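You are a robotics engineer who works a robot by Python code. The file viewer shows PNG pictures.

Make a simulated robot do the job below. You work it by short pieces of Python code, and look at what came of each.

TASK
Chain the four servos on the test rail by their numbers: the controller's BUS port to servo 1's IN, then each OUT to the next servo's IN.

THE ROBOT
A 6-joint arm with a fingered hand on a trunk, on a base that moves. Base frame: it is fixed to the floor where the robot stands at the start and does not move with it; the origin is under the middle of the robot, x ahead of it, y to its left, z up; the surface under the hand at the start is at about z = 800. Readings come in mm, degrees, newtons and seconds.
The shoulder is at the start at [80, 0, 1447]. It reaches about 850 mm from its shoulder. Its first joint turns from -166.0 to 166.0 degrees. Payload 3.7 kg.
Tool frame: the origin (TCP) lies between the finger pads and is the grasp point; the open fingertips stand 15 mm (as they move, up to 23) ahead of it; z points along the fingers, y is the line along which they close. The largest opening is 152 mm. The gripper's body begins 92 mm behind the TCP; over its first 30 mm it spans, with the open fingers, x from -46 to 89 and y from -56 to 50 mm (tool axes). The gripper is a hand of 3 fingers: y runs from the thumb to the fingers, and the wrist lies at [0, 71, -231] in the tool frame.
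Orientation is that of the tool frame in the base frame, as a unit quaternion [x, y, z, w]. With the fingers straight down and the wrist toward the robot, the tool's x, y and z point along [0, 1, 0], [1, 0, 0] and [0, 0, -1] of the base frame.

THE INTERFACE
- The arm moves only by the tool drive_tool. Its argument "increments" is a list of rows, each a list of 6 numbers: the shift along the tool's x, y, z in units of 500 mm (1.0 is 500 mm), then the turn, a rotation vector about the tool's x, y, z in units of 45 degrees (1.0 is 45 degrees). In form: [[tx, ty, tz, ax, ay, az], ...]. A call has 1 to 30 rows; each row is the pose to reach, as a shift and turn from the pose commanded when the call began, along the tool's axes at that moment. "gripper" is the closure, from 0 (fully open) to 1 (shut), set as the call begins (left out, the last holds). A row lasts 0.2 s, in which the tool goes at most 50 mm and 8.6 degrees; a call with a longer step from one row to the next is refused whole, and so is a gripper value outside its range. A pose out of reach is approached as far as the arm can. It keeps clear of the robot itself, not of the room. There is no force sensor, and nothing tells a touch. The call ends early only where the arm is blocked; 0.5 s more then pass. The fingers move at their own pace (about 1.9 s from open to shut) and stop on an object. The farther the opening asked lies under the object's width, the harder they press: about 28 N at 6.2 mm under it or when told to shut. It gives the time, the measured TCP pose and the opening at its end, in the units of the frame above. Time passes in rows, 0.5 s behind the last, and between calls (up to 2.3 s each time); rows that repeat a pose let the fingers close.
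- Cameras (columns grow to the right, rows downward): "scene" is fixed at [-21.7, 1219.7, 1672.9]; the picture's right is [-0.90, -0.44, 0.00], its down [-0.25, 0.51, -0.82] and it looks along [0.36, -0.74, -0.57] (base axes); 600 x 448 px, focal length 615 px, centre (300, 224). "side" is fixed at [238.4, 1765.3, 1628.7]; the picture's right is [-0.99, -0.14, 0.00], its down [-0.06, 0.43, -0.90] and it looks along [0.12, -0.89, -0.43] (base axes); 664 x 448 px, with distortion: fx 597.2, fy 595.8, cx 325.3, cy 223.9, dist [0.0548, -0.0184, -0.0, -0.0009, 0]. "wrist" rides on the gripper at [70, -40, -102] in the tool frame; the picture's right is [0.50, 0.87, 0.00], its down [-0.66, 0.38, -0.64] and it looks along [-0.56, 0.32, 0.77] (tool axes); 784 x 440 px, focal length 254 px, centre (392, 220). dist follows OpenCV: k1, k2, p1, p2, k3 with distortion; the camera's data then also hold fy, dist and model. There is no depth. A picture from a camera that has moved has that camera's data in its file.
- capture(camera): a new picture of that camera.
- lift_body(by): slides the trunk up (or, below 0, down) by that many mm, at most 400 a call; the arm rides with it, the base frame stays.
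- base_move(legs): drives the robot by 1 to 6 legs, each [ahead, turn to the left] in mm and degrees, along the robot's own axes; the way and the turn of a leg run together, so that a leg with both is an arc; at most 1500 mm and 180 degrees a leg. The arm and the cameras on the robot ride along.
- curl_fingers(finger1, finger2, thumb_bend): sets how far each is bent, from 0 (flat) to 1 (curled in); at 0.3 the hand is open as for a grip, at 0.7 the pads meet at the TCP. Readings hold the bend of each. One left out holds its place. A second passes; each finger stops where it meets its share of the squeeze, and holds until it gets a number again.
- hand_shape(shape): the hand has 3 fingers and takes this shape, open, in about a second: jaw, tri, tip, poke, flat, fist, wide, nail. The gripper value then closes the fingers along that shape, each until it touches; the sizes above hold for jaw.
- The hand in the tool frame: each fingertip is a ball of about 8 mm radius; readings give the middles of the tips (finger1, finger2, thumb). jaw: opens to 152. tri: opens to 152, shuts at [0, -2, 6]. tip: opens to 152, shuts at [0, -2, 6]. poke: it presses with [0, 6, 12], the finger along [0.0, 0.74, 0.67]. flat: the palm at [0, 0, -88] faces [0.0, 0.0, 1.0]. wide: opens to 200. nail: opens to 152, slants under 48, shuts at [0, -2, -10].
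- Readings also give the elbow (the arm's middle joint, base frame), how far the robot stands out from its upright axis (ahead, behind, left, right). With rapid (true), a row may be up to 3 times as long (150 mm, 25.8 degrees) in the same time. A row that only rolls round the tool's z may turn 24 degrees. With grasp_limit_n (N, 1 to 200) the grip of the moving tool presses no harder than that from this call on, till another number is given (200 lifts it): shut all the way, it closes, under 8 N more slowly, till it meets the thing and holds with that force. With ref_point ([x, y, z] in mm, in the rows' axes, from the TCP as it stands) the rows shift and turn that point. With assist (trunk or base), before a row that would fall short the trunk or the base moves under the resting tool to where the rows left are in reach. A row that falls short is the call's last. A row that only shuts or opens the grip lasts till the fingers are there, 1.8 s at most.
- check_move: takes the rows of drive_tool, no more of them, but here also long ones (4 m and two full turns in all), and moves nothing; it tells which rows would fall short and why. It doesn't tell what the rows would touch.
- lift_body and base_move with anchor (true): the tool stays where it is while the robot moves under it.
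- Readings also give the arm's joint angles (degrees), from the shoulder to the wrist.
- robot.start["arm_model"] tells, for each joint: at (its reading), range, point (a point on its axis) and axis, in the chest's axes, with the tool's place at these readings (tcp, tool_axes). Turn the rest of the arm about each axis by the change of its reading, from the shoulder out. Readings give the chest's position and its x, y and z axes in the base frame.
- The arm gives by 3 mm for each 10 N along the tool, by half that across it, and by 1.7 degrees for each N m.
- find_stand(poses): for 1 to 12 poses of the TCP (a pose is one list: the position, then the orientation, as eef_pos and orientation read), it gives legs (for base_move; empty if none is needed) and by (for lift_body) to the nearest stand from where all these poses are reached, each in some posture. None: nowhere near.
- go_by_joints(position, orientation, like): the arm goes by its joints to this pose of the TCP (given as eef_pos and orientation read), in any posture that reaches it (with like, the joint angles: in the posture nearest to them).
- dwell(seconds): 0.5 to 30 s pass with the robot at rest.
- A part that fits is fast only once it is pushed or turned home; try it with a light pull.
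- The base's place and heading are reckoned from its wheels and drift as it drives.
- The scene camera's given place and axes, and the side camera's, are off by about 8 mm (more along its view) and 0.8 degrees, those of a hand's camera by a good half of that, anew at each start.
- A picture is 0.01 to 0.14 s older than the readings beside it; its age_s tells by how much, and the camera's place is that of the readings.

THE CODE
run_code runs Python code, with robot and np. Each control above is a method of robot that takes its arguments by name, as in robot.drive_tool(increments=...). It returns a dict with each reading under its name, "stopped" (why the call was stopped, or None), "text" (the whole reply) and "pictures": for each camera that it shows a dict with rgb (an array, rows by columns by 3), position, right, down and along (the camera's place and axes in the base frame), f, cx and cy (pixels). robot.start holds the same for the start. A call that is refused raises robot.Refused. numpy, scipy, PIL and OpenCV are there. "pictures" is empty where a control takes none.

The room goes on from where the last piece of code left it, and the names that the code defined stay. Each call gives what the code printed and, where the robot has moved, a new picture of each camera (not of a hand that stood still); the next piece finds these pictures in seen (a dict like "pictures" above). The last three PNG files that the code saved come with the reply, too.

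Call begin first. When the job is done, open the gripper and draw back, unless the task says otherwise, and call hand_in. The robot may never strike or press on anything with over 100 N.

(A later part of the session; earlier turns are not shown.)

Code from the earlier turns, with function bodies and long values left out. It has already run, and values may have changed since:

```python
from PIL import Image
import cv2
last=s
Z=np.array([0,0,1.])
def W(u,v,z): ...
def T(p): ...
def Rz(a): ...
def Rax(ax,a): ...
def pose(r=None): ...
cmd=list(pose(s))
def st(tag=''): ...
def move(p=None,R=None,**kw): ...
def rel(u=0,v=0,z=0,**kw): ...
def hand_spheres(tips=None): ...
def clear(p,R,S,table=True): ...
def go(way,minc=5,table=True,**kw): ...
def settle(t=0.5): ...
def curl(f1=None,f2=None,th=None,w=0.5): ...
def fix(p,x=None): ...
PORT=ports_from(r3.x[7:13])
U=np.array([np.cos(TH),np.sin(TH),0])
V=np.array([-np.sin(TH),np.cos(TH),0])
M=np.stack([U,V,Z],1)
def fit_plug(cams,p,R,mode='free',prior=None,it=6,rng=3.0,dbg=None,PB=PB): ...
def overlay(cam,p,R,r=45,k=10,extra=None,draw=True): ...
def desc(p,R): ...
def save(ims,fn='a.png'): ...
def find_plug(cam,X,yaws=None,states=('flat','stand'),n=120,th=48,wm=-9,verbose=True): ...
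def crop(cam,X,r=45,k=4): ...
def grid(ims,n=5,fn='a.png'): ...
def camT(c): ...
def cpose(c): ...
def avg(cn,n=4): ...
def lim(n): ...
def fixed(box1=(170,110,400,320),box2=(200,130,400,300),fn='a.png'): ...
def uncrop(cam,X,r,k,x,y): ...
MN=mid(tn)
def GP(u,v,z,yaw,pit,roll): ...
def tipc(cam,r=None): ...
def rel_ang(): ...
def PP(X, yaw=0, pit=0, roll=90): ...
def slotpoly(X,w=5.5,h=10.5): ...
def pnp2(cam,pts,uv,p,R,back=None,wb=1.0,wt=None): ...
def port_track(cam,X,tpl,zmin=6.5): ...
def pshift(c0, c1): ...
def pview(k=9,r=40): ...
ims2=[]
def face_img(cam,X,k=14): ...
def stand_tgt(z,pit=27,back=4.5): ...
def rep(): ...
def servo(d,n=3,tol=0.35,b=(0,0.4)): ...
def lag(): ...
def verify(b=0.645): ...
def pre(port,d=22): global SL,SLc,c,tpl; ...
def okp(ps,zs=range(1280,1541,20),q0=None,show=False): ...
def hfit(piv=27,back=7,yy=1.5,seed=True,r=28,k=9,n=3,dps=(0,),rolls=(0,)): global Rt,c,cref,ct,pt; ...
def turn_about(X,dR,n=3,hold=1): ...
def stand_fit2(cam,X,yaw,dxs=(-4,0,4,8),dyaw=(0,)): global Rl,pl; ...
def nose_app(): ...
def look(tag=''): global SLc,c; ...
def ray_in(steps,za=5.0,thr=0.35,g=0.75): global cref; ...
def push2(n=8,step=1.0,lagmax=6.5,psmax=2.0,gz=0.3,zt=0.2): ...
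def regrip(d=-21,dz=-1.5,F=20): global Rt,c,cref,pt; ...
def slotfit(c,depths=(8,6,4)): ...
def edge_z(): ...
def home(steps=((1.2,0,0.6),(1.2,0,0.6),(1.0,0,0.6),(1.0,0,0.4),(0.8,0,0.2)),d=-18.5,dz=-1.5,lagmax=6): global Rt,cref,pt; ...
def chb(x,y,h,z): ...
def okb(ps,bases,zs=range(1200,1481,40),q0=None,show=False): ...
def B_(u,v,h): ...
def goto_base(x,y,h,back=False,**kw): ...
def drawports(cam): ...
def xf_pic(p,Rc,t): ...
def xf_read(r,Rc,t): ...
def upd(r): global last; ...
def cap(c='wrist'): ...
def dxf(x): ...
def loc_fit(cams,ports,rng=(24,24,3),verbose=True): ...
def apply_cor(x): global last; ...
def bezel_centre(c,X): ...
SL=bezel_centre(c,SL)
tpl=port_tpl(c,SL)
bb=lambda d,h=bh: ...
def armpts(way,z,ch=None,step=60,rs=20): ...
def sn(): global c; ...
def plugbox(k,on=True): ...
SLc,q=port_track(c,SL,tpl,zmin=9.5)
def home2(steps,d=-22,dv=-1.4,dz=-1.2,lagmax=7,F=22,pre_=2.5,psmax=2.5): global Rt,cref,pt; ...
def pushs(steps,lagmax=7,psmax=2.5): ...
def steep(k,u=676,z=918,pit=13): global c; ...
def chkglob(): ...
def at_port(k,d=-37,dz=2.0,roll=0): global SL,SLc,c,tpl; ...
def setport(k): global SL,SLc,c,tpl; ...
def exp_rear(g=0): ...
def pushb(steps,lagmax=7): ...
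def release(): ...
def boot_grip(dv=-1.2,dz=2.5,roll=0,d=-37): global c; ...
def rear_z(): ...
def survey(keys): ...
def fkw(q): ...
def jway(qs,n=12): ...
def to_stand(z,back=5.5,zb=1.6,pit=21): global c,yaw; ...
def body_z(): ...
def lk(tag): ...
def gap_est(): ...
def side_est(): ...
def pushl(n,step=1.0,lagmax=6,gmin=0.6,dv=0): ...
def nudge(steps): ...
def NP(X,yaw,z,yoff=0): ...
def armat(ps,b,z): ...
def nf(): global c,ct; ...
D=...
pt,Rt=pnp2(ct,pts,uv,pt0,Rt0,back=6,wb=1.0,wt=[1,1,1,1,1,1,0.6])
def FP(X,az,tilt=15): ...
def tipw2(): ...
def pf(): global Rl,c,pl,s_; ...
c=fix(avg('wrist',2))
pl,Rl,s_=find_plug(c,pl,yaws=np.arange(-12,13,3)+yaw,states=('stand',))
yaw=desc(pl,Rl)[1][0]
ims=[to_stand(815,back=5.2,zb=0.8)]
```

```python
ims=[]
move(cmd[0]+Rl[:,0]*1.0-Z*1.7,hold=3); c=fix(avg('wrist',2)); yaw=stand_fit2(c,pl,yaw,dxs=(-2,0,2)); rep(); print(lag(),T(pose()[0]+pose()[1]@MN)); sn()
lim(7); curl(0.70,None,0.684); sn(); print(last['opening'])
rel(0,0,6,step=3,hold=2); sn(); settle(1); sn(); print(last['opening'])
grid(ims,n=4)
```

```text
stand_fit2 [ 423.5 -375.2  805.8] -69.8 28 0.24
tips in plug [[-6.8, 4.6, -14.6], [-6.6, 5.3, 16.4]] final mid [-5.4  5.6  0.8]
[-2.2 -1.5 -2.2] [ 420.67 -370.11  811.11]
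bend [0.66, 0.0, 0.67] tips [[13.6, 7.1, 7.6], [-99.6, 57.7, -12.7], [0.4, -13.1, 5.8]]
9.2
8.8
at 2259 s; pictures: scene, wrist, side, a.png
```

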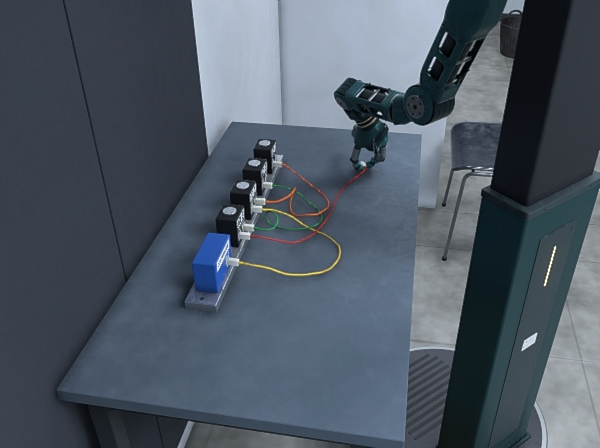

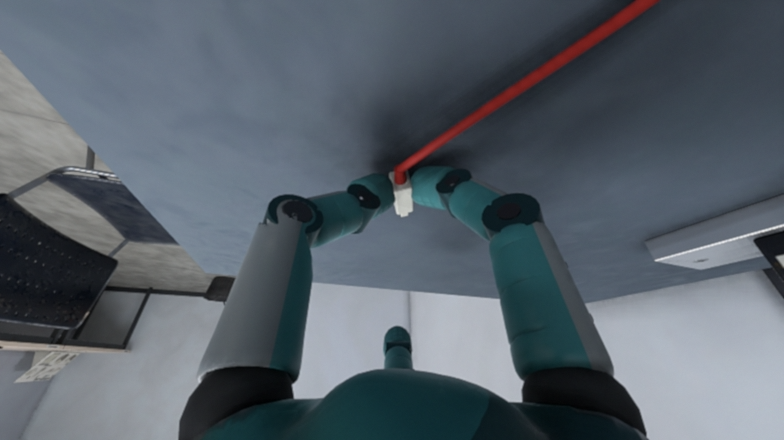

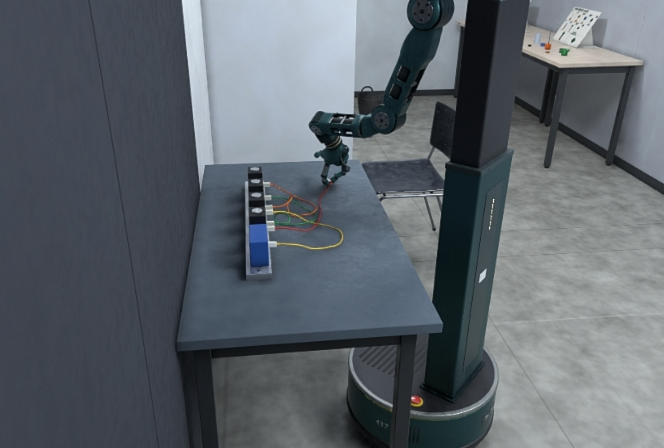

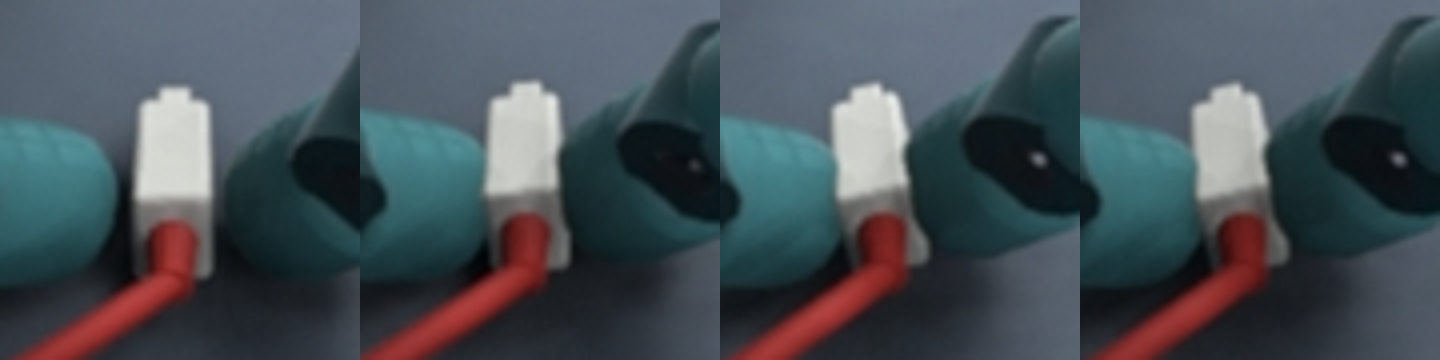

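```python
ims=[]; sn(); cref=c
go([GP(450,-380,824,-62,21,3),GP(485,-380,826,-48,21,6)],step=7,rstep=3,table=False); sn(); print(pshift(cref,c))
go([GP(520,-372,830,-30,21,9)],step=7,rstep=3,table=False); sn(); print(pshift(cref,c))
go([GP(552,-356,838,-12,21,12)],step=7,rstep=3,table=False); settle(); sn(); print(pshift(cref,c),last['opening']); st()
grid(ims,n=4); fixed(box1=(220,120,400,270),box2=(240,140,380,250),fn='b.png')
```

```text
[-0.01 -0.21]
[ 0.22 -0.32]
[ 0.36 -0.4 ] 8.8
 t 2265.9 T [ 555.6  -359.85  842.6 ] err [-0.79 -1.15 -3.51] rerr [-0.26 -0.09 -0.07] open 8.8 q [ -4.3  23.1   0.   61.4 -20.8 -76.1 -78.1] chest [124.97, 26.83, 1439.4]
at 2266 s; pictures: scene, wrist, side, a.png, b.png
```

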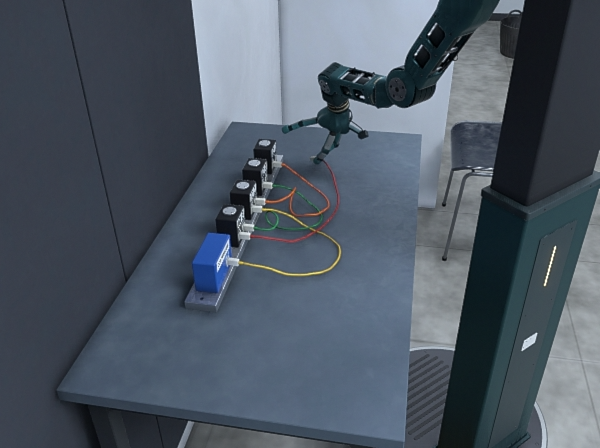

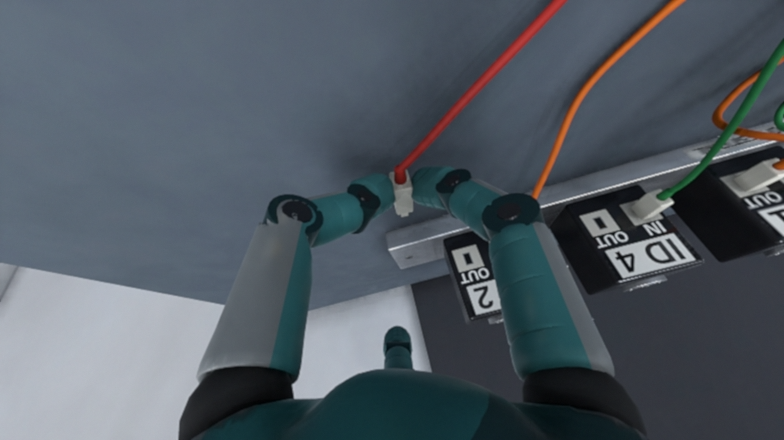

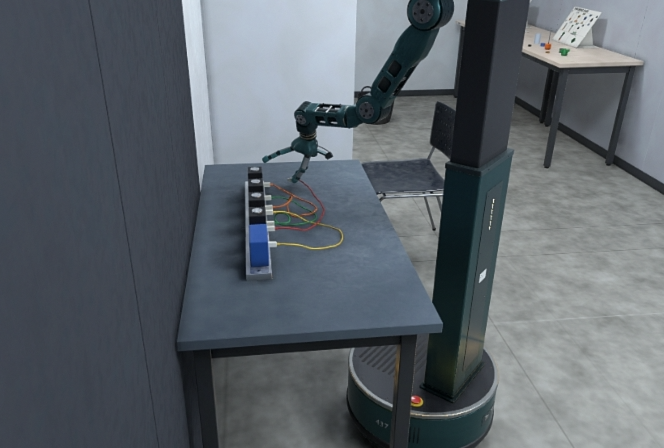

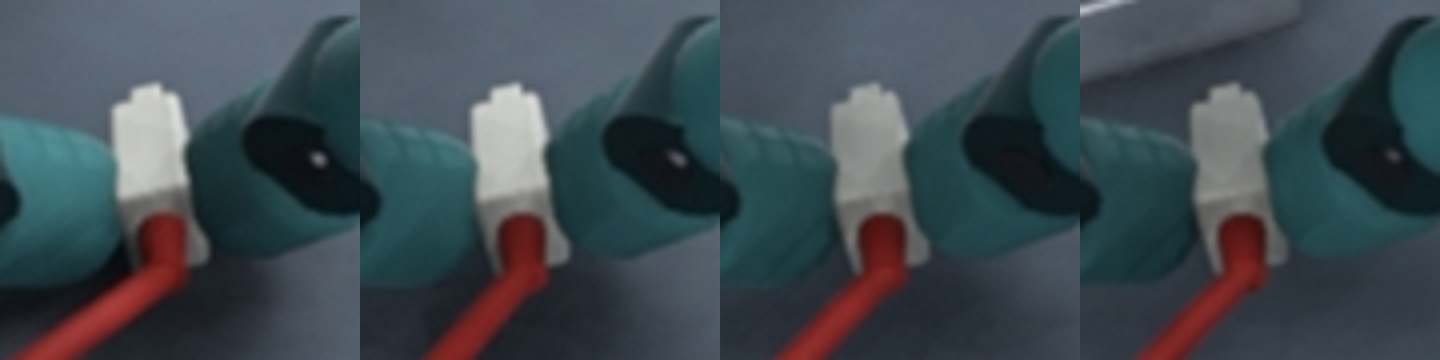

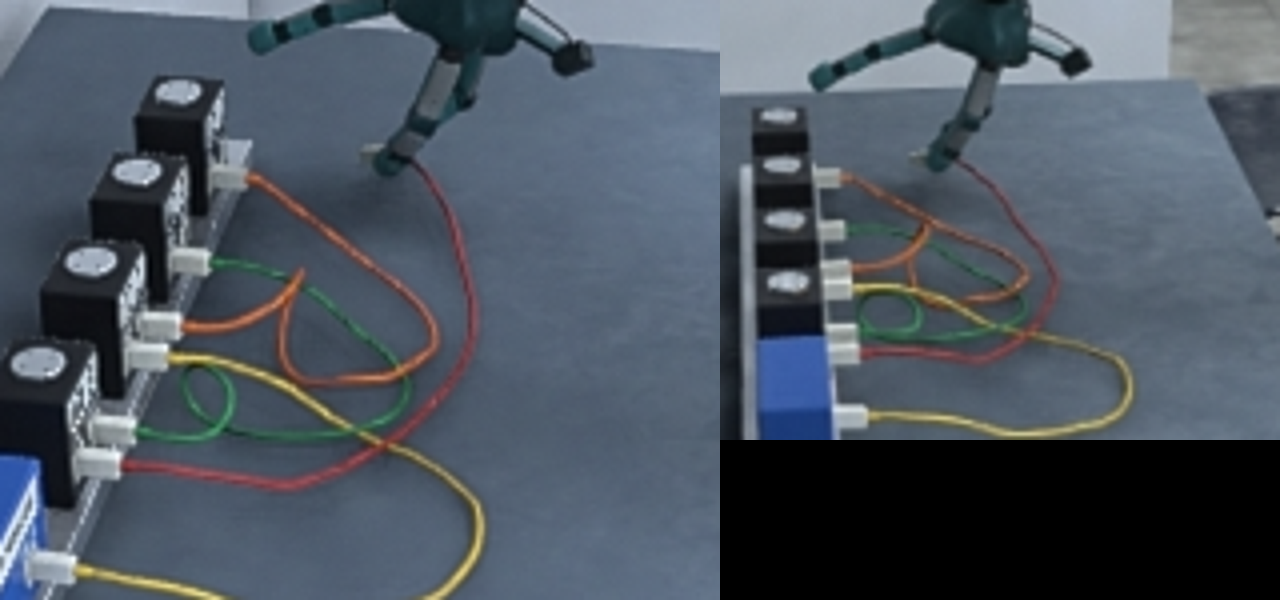

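```python
im=hfit(piv=21,back=5.5,yy=3.5,dps=(-8,0,6),rolls=(-12,0),n=4); save([im])
ct=camT(c); XC=pt.copy(); im=crop(ct,XC,r=28,k=16).astype(float); im=np.clip((im-40)*1.6,0,255).astype(np.uint8).copy()
for t in range(0,896,100): 
    cv2.line(im,(t,0),(t,12),(255,255,0),1); cv2.line(im,(0,t),(12,t),(255,255,0),1)
Image.fromarray(im).save('b.png')
```

```text
12.2 [ 4.8  1.1 13.5] [ 5.4  1.4 80.7] {'n': {'s': 9, 'f': 4, 'n': 3, 'r': 5}, 'rms': 0.44}
   12.2 [ 4.8  1.  13.5] [ 5.5  1.4 80.7] {'n': {'s': 9, 'f': 4, 'n': 3, 'r': 5}, 'rms': 0.44}
   12.2 [ 4.7  1.  13.5] [ 5.3  1.5 80.2] {'n': {'s': 9, 'f': 4, 'n': 3, 'r': 5}, 'rms': 0.44}
   12.2 [ 4.7  0.9 13.4] [ 7.1  1.2 81.7] {'n': {'s': 10, 'f': 4, 'n': 3, 'r': 5}, 'rms': 0.45}
hfit [ 4.7  0.9 13.4] [ 7.1  1.2 81.7] {'n': {'s': 10, 'f': 4, 'n': 3, 'r': 5}, 'rms': 0.45} tips [[-4.9, 5.4, -10.8], [-5.6, 4.2, 12.0]]
at 2266 s; pictures: a.png, b.png
```

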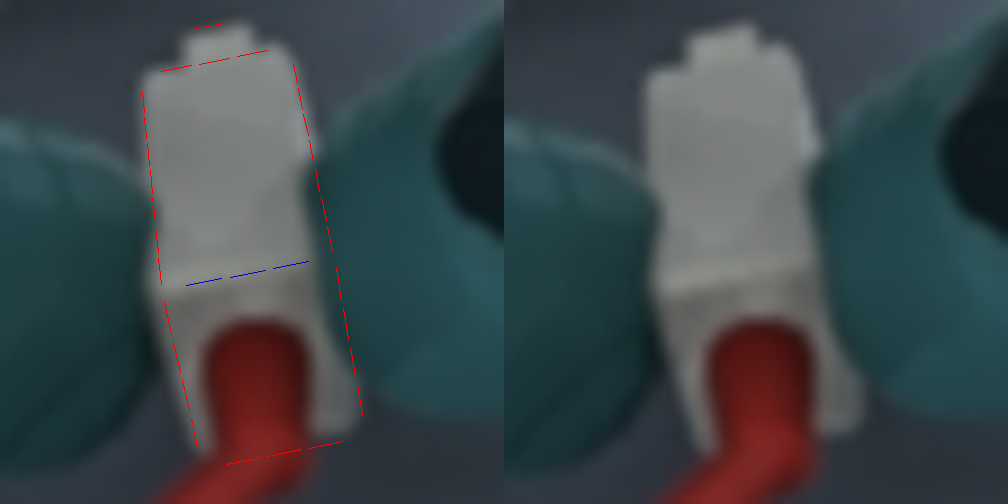

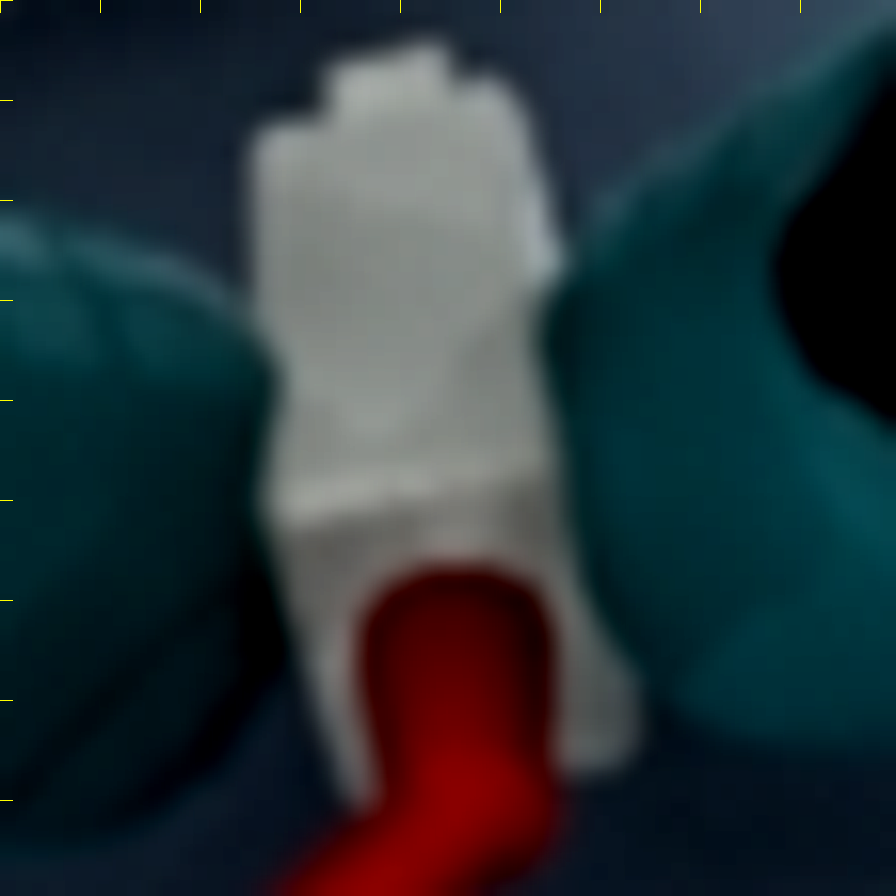

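```python
pts=[(11.8,6.8,-4.95),(11.8,6.8,4.95),(19.8,4.8,-2.45),(19.8,4.8,2.45),(-11.8,-6.8,-4.95),(-11.8,-6.8,4.95),(-11.8,6.8,-4.95),(-11.8,6.7,0)]
xy=[(245,130),(508,72),(320,60),(446,35),(345,828),(652,762),(256,524),(416,492)]
uv=[uncrop(ct,XC,28,16,*q) for q in xy]
pt0,Rt0=pt.copy(),Rt.copy(); wt=[1,1,1,1,0.8,1,1,0.6]
for bk in (None,6.5,5.5):
    pt,Rt=pnp2(ct,pts,uv,pt0,Rt0,back=bk,wb=1.0,wt=wt); print(bk,pt.round(1),rel_ang(),((np.array(last['fingertips'])[[0,2]]-pt)@Rt).round(1).tolist())
save([overlay(ct,pt,Rt,r=28,k=12),overlay(ct,pt,Rt,r=28,k=12,draw=False)])
k='2out'; S=hand_spheres(); print([clear(*PP(PORT[k]+d*U),S) for d in (-38,-22,-5,3,9)])
okp([PP(PORT[k]-75*U+8*Z),PP(PORT[k]+9*U)],zs=range(1380,1481,20))
```

```text
res [-0.2 -0.3  0.  -0.2 -0.   0.2  0.2  0.4 -0.7 -0.2  0.4 -0.4 -0.1  0.4  0.3  0.2]
None [ 4.5  1.3 13.6] [ 4.9  1.2 78. ] [[-5.7, 6.1, -10.1], [-5.6, 3.4, 12.6]]
res [-0.2 -0.4  0.  -0.2 -0.   0.2  0.2  0.4 -0.7 -0.1  0.5 -0.3 -0.1  0.3  0.3  0.2  0.1]
6.5 [ 4.3  1.4 14. ] [ 4.9  1.3 77.9] [[-6.1, 6.3, -10.0], [-6.0, 3.7, 12.7]]
res [-0.2 -0.3  0.  -0.2 -0.   0.2  0.2  0.4 -0.7 -0.2  0.4 -0.4 -0.1  0.4  0.3  0.2 -0. ]
5.5 [ 4.5  1.2 13.5] [ 4.9  1.2 78. ] [[-5.7, 6.0, -10.1], [-5.5, 3.3, 12.6]]
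[(8.525271416050415, 's2'), (10.361917736849724, 'c2in'), (9.682948408304503, 'p2in'), (6.9592703988076465, 'p2in'), (6.070742852407921, 'p2in')]
[(1380, 'ok21'), (1400, 'ok25'), (1420, 'ok23'), (1440, 'ok12'), (1460, 4), (1480, 13)]
at 2266 s; pictures: a.png
```

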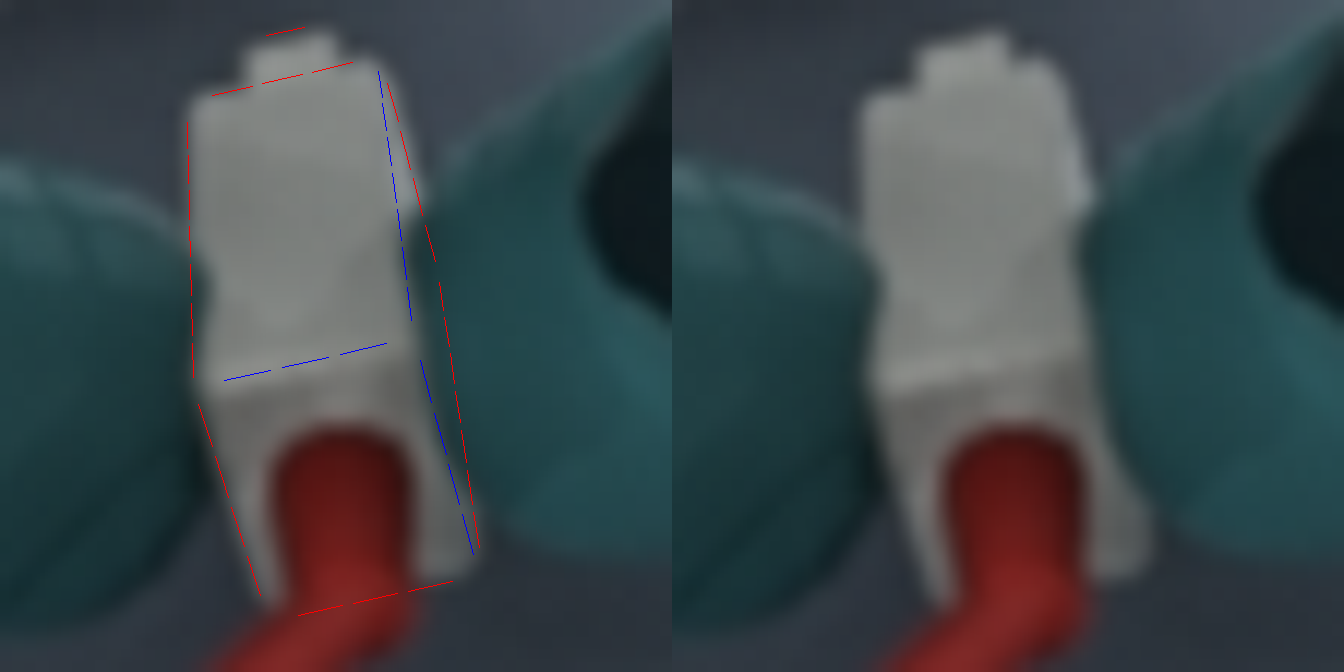

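```python
cref=c
r=upd(robot.lift_body(by=-28,anchor=True)); settle()
go([PP(PORT[k]-62*U-18*V+3*Z)],step=8,rstep=3); c=fix(cap()); print(pshift(cref,c))
pre(k); servo(10,1); i1=pview(k=7); servo(5,1,b=(0,1.0))
e,ap,sl,ps,im=look('at5'); save([i1,pview(k=7)]); save([im],'b.png')
```

```text
[ 0.01 -0.09]
slot [ 667.82 -317.7   844.87] tip [ 643.33 -320.43  842.08] [-12.5, 29.8, 0.0, 58.2, -21.1, -80.7, -78.8]
servo 10 tip-slot [-24.49  -2.72  -2.78] q 0.07 slot [ 667.8 -317.7  844.9] lag [-1.2 -3.5 -2.9] pshift [ 0.   -0.21]
servo 5 tip-slot [-10.15   0.38   0.85] q 0.2 slot [ 667.8 -316.1  843.9] lag [-1.4 -1.2 -3.1] pshift [ 0.11 -0.26]
at5 tip [-5.9  0.1 -0.4] app [0.68 0.9 ] lag [-2.  -1.2 -4.3] ps [ 0.12 -0.22]
at 2272 s; pictures: scene, wrist, side, a.png, b.png
```

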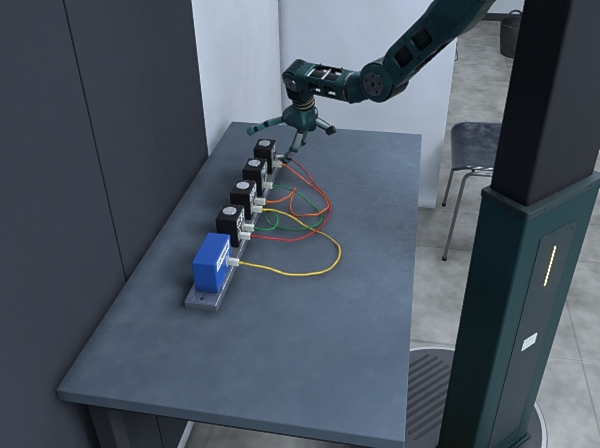

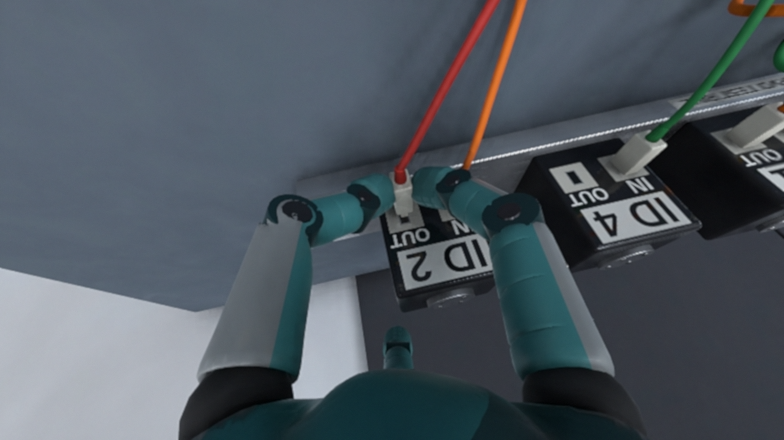

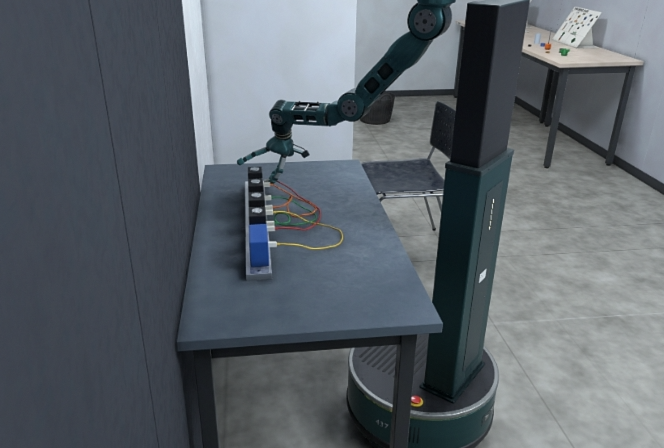

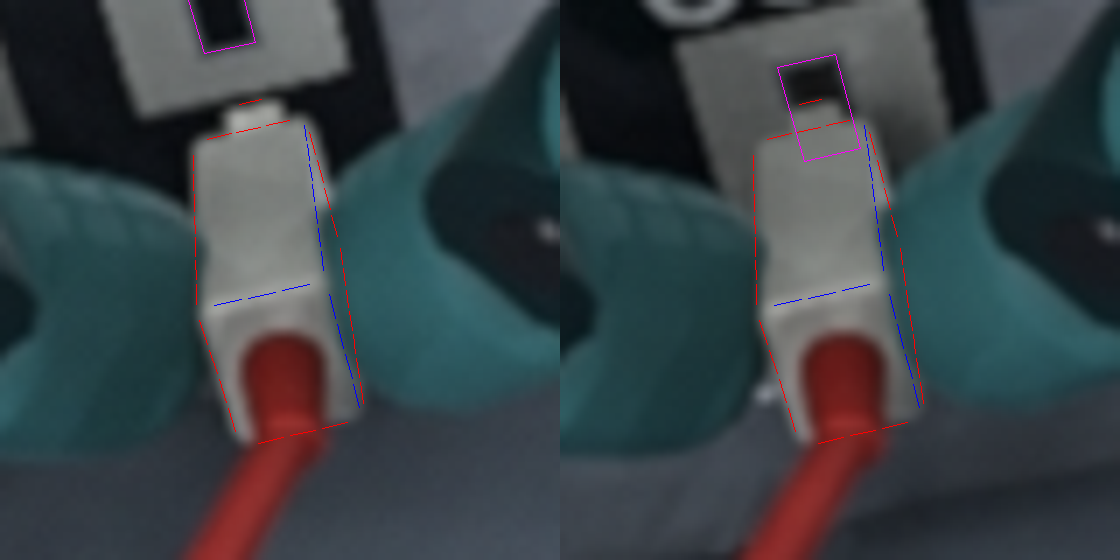

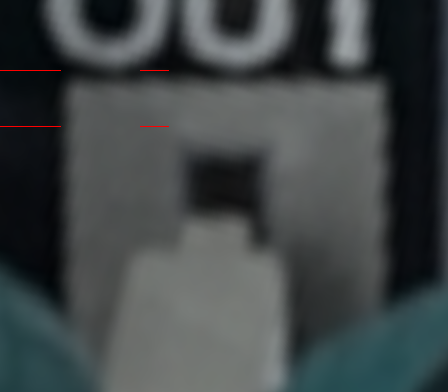

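```python
ims=ray_in([(0.5,3.0),(0.8,3.9),(0.9,4.4),(0.9,4.6),(0.8,4.7)],thr=0.5,g=0.6); grid(ims,n=3)
```

```text
start tip [-5.9  0.1 -0.4] app [0.68 0.91] lag [-2.  -1.2 -4.3] ps [ 0.12 -0.22]
du 0.5 tip [-4.9 -0.7  1.8] app [-0.24  3.69] lag [-1.8 -1.4 -2.5] ps [0.06 0.07]
du 0.8 tip [-2.9 -0.4  1.1] app [-0.1   4.11] lag [-1.7 -1.4 -2.5] ps [0.09 0.09]
du 0.9 tip [-2.8 -0.4  0.6] app [-0.07  3.68] lag [-0.8 -1.5 -3.9] ps [0.09 0.07]
du 0.9 tip [-1.6 -0.2  1. ] app [-0.03  4.75] lag [-2.  -1.7 -2.2] ps [0.09 0.14]
du 0.8 tip [-1.3  0.1  0.7] app [0.22 4.69] lag [-2.  -2.  -2.5] ps [ 0.05 -0.  ]
at 2276 s; pictures: scene, wrist, side, a.png
```

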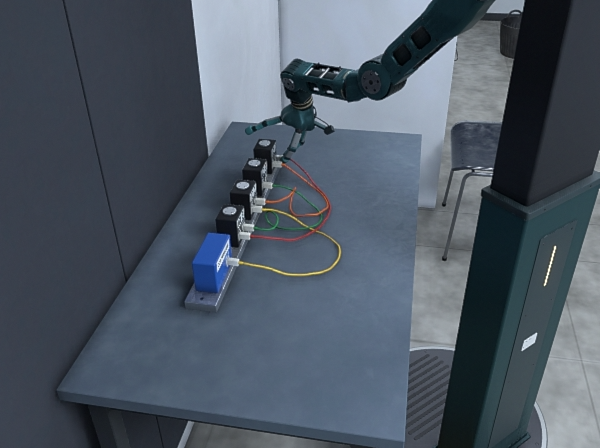

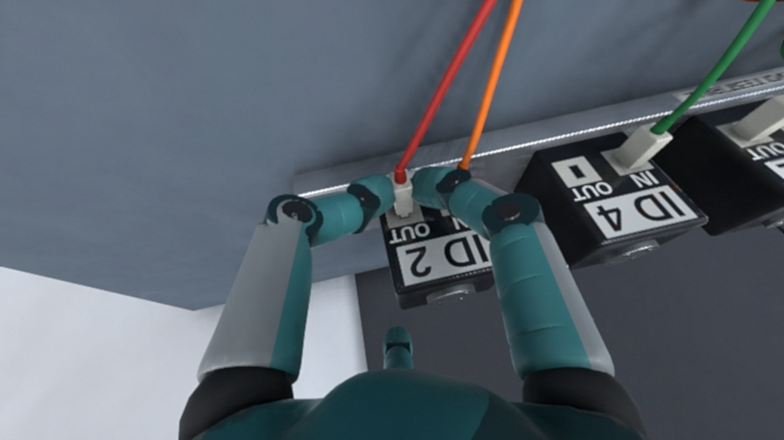

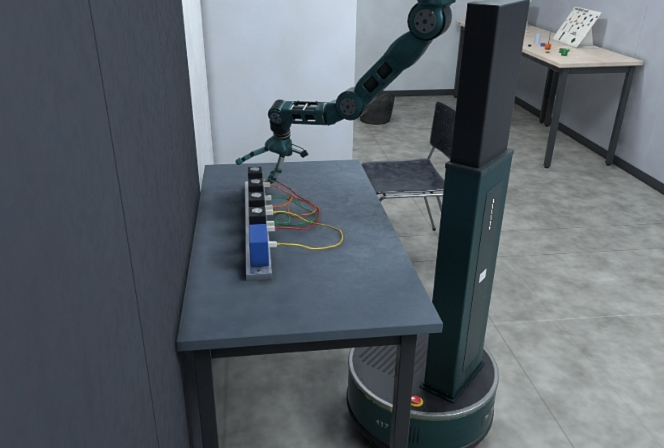

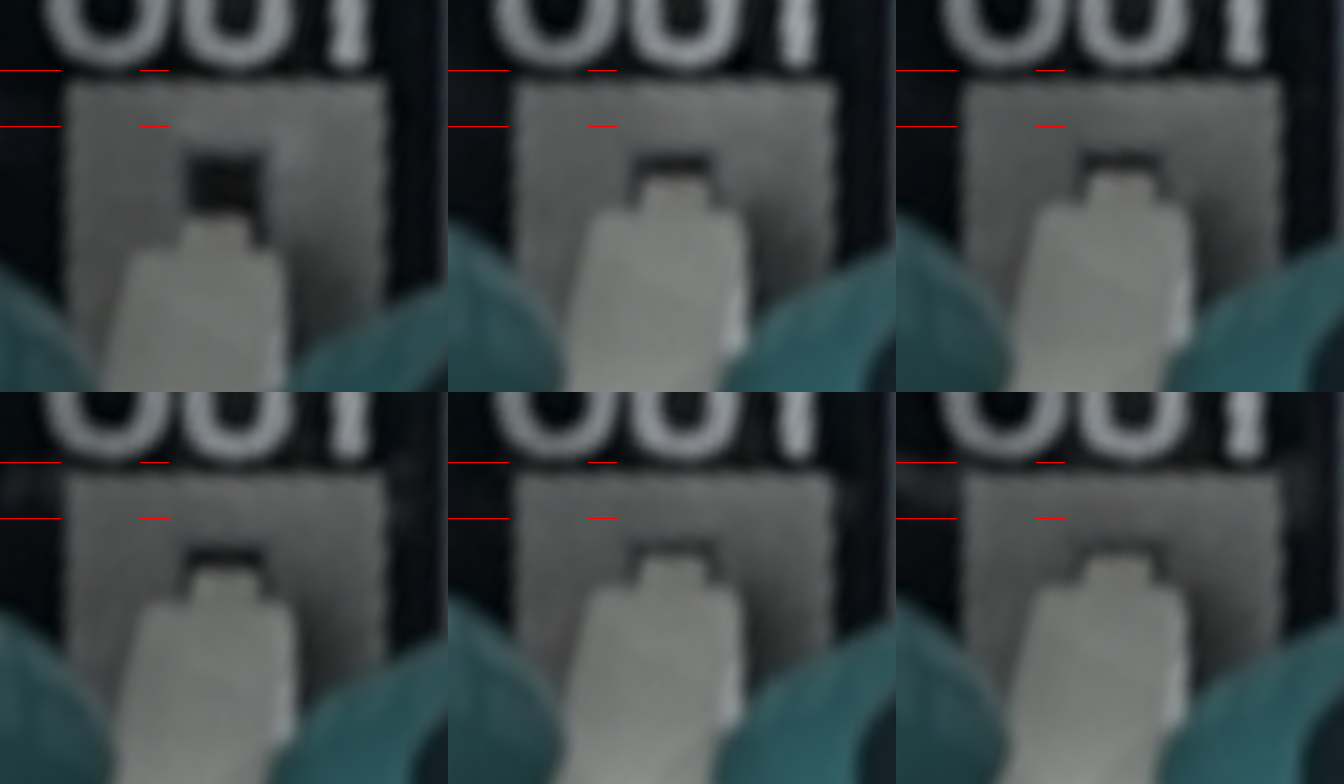

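```python
ims=ray_in([(0.6,4.7),(0.6,4.8),(0.6,4.9),(0.7,5.0),(0.7,5.2)],thr=0.45,g=0.45); grid(ims,n=3); print(edge_z(),body_z(),rear_z(),gap_est())
```

```text
start tip [-1.3  0.1  0.7] app [0.22 4.69] lag [-2.  -2.  -2.5] ps [ 0.05 -0.  ]
du 0.6 tip [-1.2 -0.   0.9] app [0.12 4.96] lag [-2.4 -2.1 -2. ] ps [0.01 0.02]
du 0.6 tip [ 0.1  0.2 -0.4] app [0.23 4.36] lag [-1.5 -2.2 -2.6] ps [ 0.01 -0.24]
du 0.6 tip [ 0.5  0.4 -0.3] app [0.38 4.71] lag [-1.5 -1.9 -2.4] ps [ 0.03 -0.41]
du 0.7 tip [ 1.8  0.1 -1.3] app [0.04 4.43] lag [-1.1 -1.4 -3.2] ps [-7.2  -6.64]
4.0 0.57 -2.93 (np.float64(27.0), np.float64(26.3))
at 2279 s; pictures: scene, wrist, side, a.png
```

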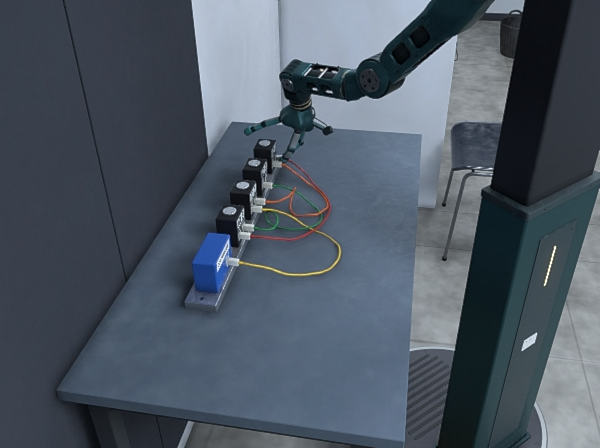

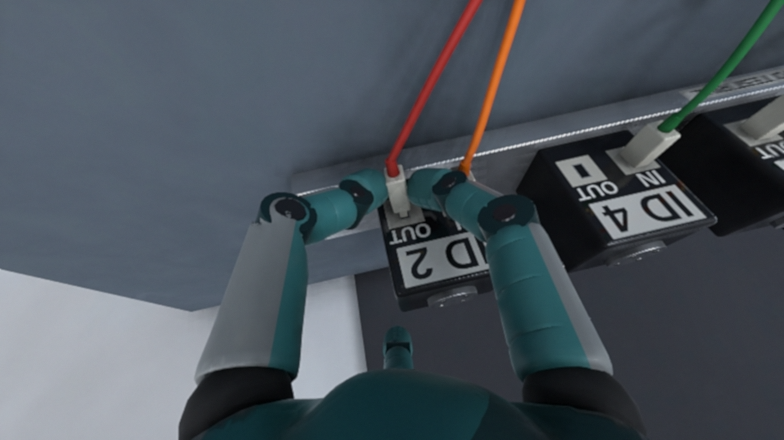

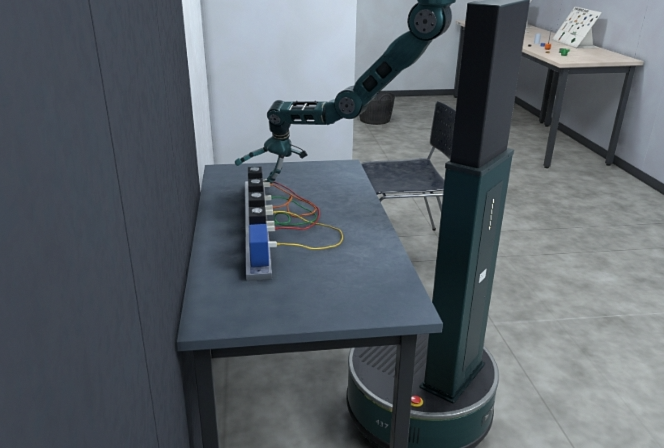

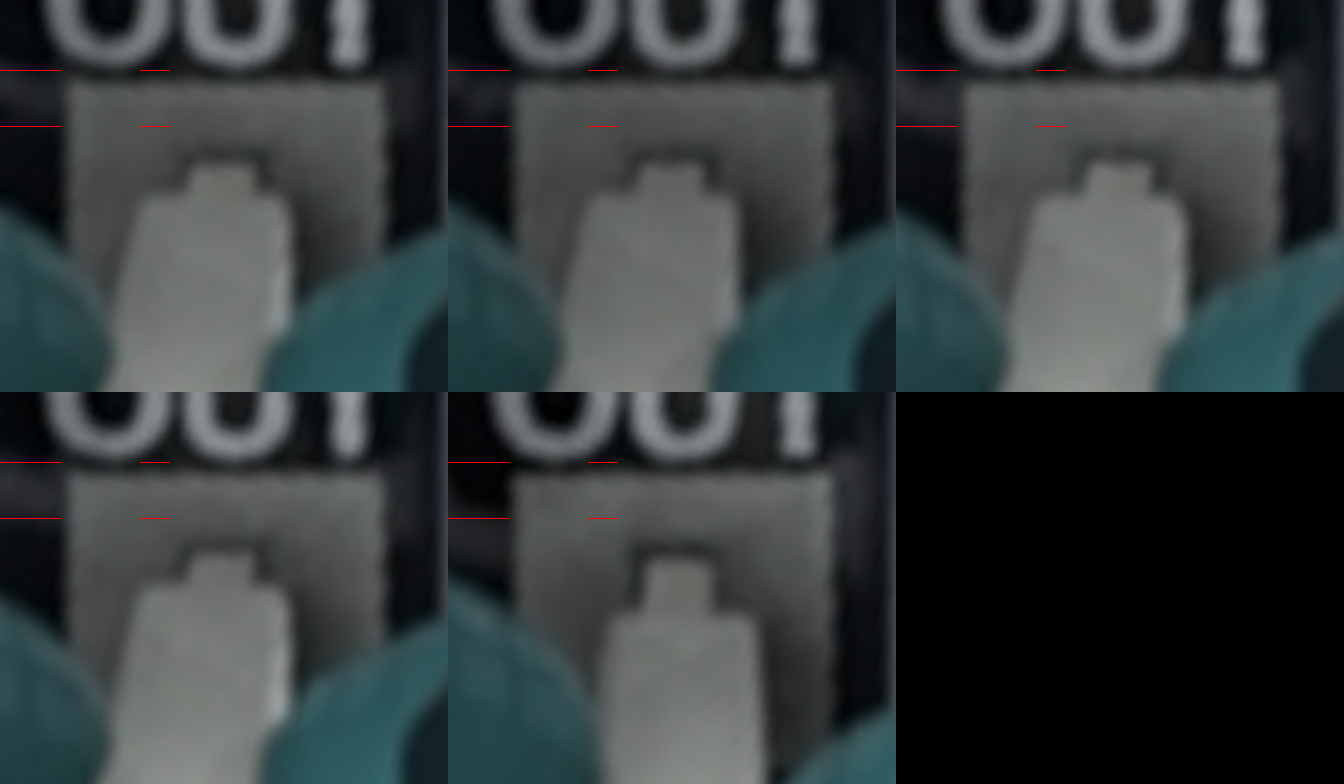

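```python
print(last['opening'],last['bend'],last['fingertips'],lag())
c=fix(avg('wrist',4)); ph,Rh=cpose(c); print('tips rel slot',[T(ph+Rh@np.array(t)-SLc).round(1) for t in np.array(last['fingertips'])[[0,2]]])
XC=SLc-18*U-3*Z; im=crop(c,XC,r=36,k=12).astype(float); im=np.clip((im-15)*1.9,0,255).astype(np.uint8).copy()
for t in range(0,864,100): 
    cv2.line(im,(t,0),(t,12),(255,255,0),1); cv2.line(im,(0,t),(12,t),(255,255,0),1)
Image.fromarray(im).save('b.png')
res=[]
for pit in (6,12,18,24):
  for yw in (0,6,12):
    R=M@Rz(yw)@Rax([0,1,0],-pit)@Rax([1,0,0],90); p=SLc+0.5*U-R[:,0]*20
    a,B,inf=fit_plug(c,p,R,prior=(1.5,1.5,1.5,8,8,8),rng=3); res.append((inf['n']-40*inf['rms'],a,B,inf))
res.sort(key=lambda x:-x[0])
for s,a,B,inf in res[:4]: print(round(s,1),T(a+20*B[:,0]-SLc).round(1),desc(a,B)[1].round(1),inf['n'],inf['rms'])
_,a,B,inf=res[0]; save([overlay(c,a,B,r=36,k=10,extra=tipc(c))])
```

```text
10.8 [0.66, 0.0, 0.68] [[12.3, 6.9, 7.5], [-99.6, 57.7, -12.7], [-0.7, -14.8, 7.3]] [-1.1 -0.8 -3.1]
tips rel slot [array([-23.2,   8.5,   4.7]), array([-25.2, -16.3,  -0. ])]
28.6 [-1.9 -0.8  0.7] [ 3.1  6.  94.5] 37 0.21
27.2 [-1.9 -0.8  0.8] [ 3.1  6.4 94.6] 36 0.22
24.6 [-1.  -0.7  0.7] [ 3.   9.1 94.7] 37 0.31
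16.2 [-0.7 -0.6  0.1] [ 3.3  7.  95.3] 27 0.27
at 2279 s; pictures: b.png, a.png
```

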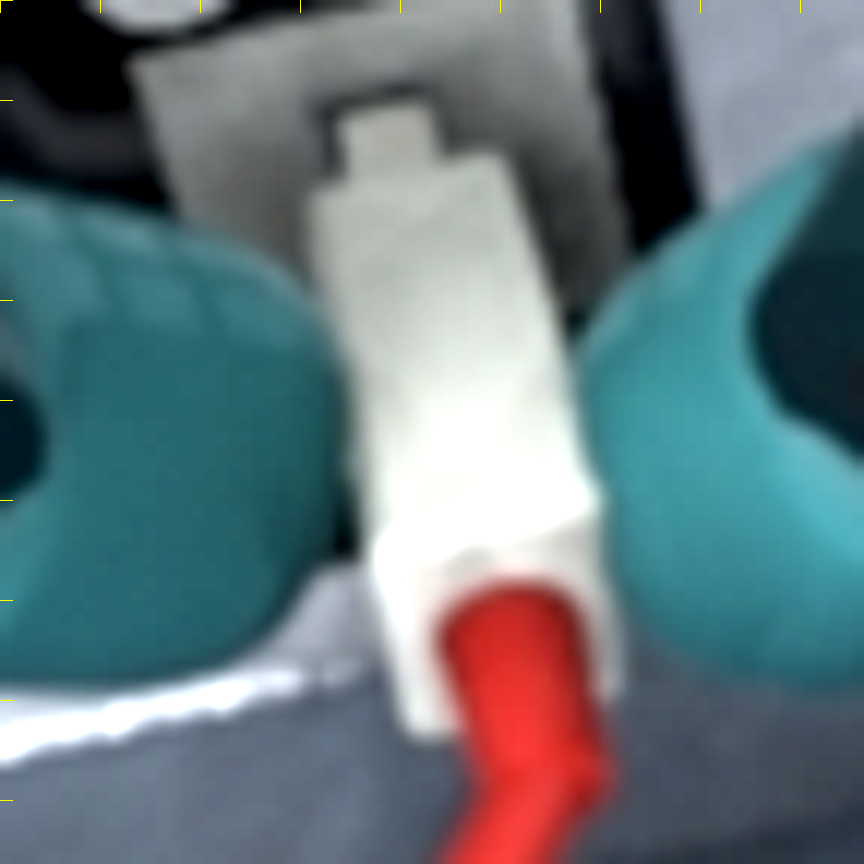

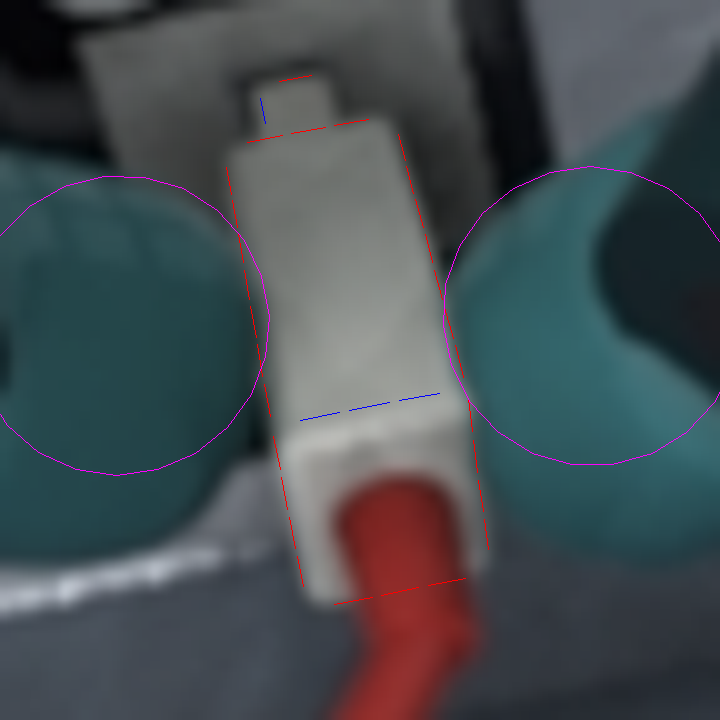

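```python
pts=[(11.8,6.8,-4.95),(11.8,6.8,4.95),(19.8,4.8,-2.45),(19.8,4.8,2.45),(-11.8,6.8,-4.95),(-11.8,6.8,4.95),(-11.8,-6.8,-4.95),(-11.8,-6.8,4.95)]
xy=[(308,192),(506,148),(335,116),(430,96),(372,553),(604,502),(404,746),(626,698)]
uv=[uncrop(c,XC,36,12,*q) for q in xy]
a2,B2=pnp2(c,pts,uv,a,B)
print(T(a2+20*B2[:,0]-SLc).round(1),desc(a2,B2)[1].round(1),'tips in plug',((np.array(last['fingertips'])[[0,2]]@Rh.T+ph-a2)@B2).round(1).tolist())
save([overlay(c,a2,B2,r=36,k=10,extra=[slotpoly(SLc)])])
```

```text
res [ 0.3 -0.   0.3 -0.5 -0.2  0.4 -0.1  0.2 -0.2  0.4  0.3 -0.  -0.6 -0.1  0.3 -0.4]
[ 0.8 -0.2 -0.2] [ 3.6 10.2 94.9] tips in plug [[-2.2, 8.0, -10.9], [-6.5, 6.1, 13.9]]
at 2279 s; pictures: a.png
```

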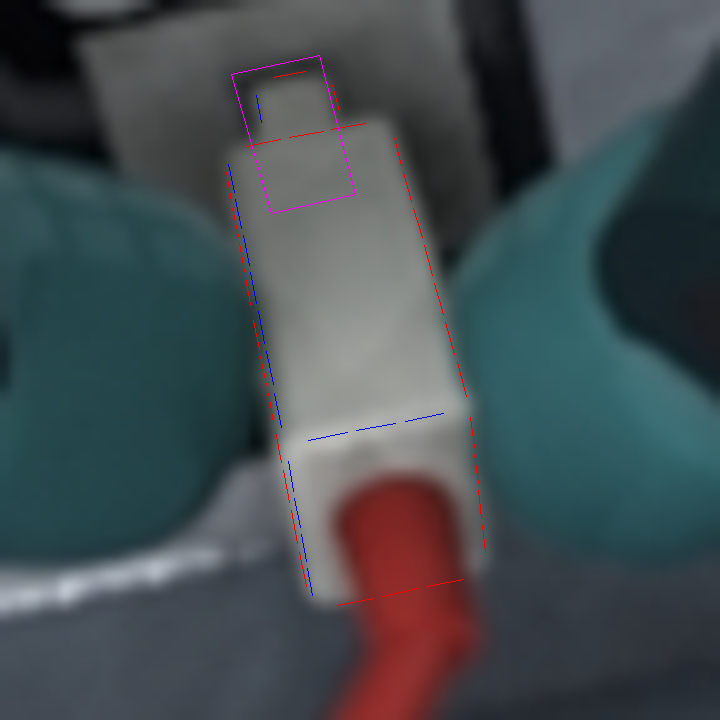

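```python
PW,RW=a2.copy(),B2.copy(); SLw=SLc.copy()
def wf(tag=''):
    global c,SLc,PW,RW,SLw
    c=fix(avg('wrist',3)); SLc,q=port_track(c,SL,tpl,zmin=6.5); PW=PW+(SLc-SLw); SLw=SLc.copy(); ph,Rh=cpose(c)
    im=crop(c,SLc-18*U-3*Z,r=36,k=6).astype(float); im=np.clip((im-15)*1.7,0,255).astype(np.uint8); ims.append(im)
    f=face_img(c,SLc).astype(float); ims2.append(np.clip((f-15)*1.7,0,255).astype(np.uint8))
    print(tag,'pinch',T(ph+Rh@MN-SLc).round(1),'open',last['opening'],'lag',lag(),'edge',edge_z(),'body',body_z())
ims=[]; ims2=[]; wf('now')
rel(0,0,-1.5,hold=2); wf('down1.5')
save(ims); save(ims2,'b.png')
```

```text
now pinch [-25.1  -3.6   3.5] open 10.8 lag [-1.1 -0.8 -3.1] edge 4.0 body 0.57
down1.5 pinch [-25.1  -3.7   1.8] open 7.9 lag [-1.1 -2.7 -3.2] edge 3.64 body 0.57
at 2280 s; pictures: scene, wrist, side, a.png, b.png
```

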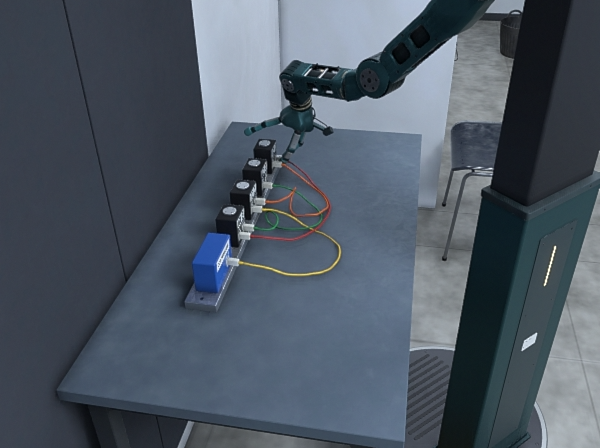

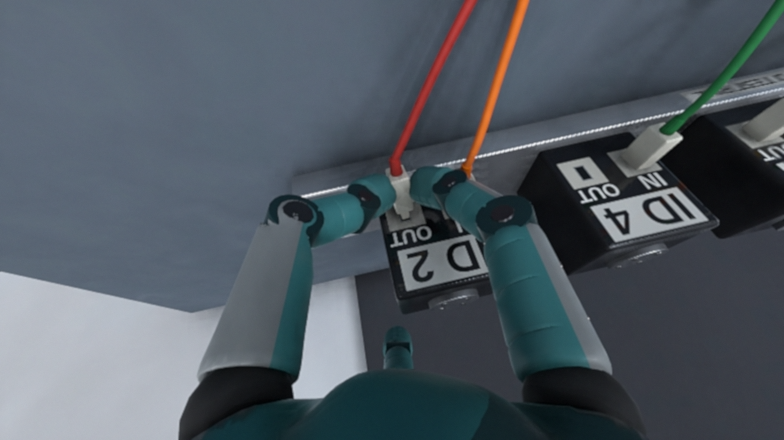

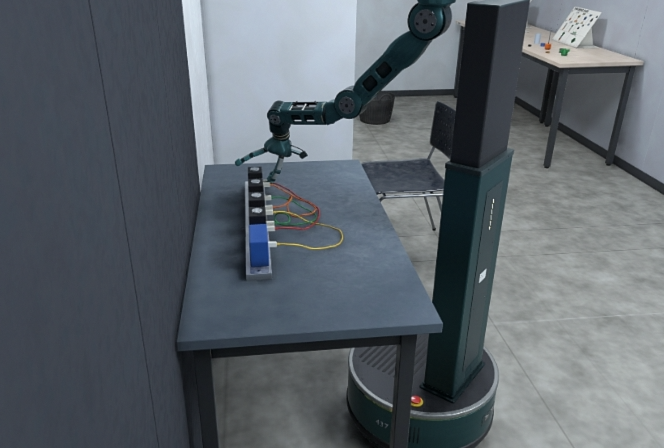

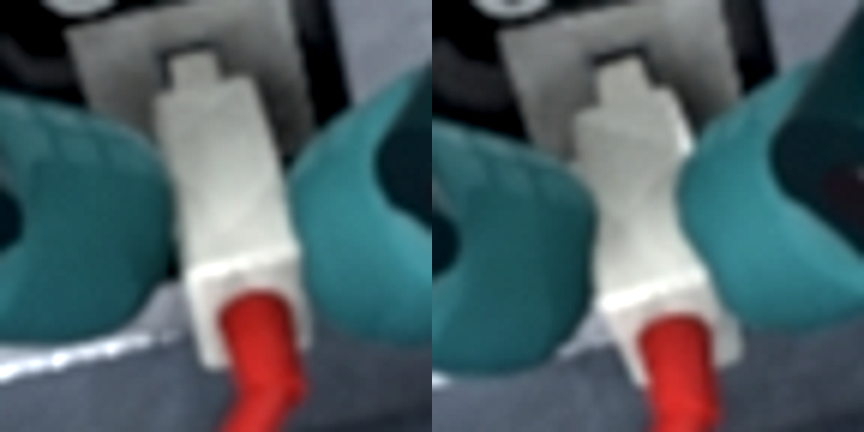

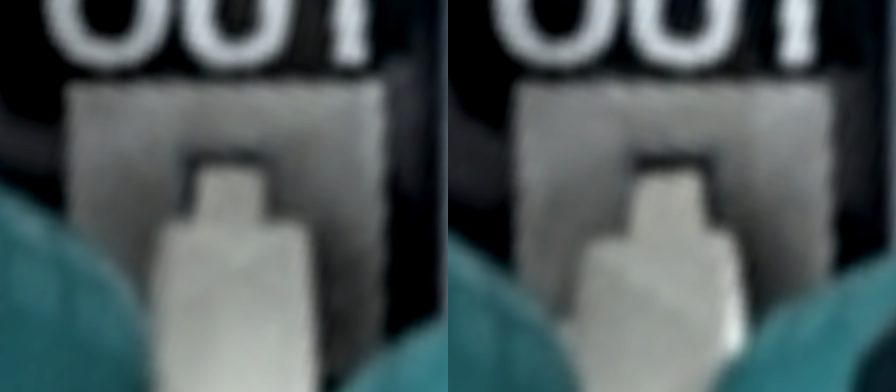

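```python
cref=c; ims=[]; sn()
rel(-6,0,-0.5,step=3,hold=0); rel(-14,0,-3,step=6,hold=0); sn(); print(pshift(cref,c),last['opening'])
rel(-30,-8,-12,step=9,hold=0); sn(); print(pshift(cref,c),last['opening'])
rel(-30,-18,-5,step=9,hold=1); sn(); print(pshift(cref,c),last['opening']); st(); print(T(pose()[0]+pose()[1]@MN))
grid(ims,n=4)
c=fix(avg('wrist',3)); ct=camT(c); XC=np.array(MN)+[0,0,6]; im=crop(ct,XC,r=32,k=14).astype(float); im=np.clip((im-25)*1.6,0,255).astype(np.uint8).copy()
for t in range(0,896,100): 
    cv2.line(im,(t,0),(t,12),(255,255,0),1); cv2.line(im,(0,t),(12,t),(255,255,0),1)
Image.fromarray(im).save('b.png')
```

```text
[-0.16  0.44] 7.9
[-0.17  0.3 ] 7.9
[-0.21  0.33] 7.9
 t 2284.3 T [ 566.89 -348.23  833.9 ] err [-1.67 -1.65 -3.73] rerr [-0.02 -0.07 -0.11] open 7.9 q [ -6.   23.9   0.   63.8 -20.2 -78.  -84.8] chest [126.26, 27.35, 1413.3]
[ 562.05 -346.1   825.88]
at 2284 s; pictures: scene, wrist, side, a.png, b.png
```

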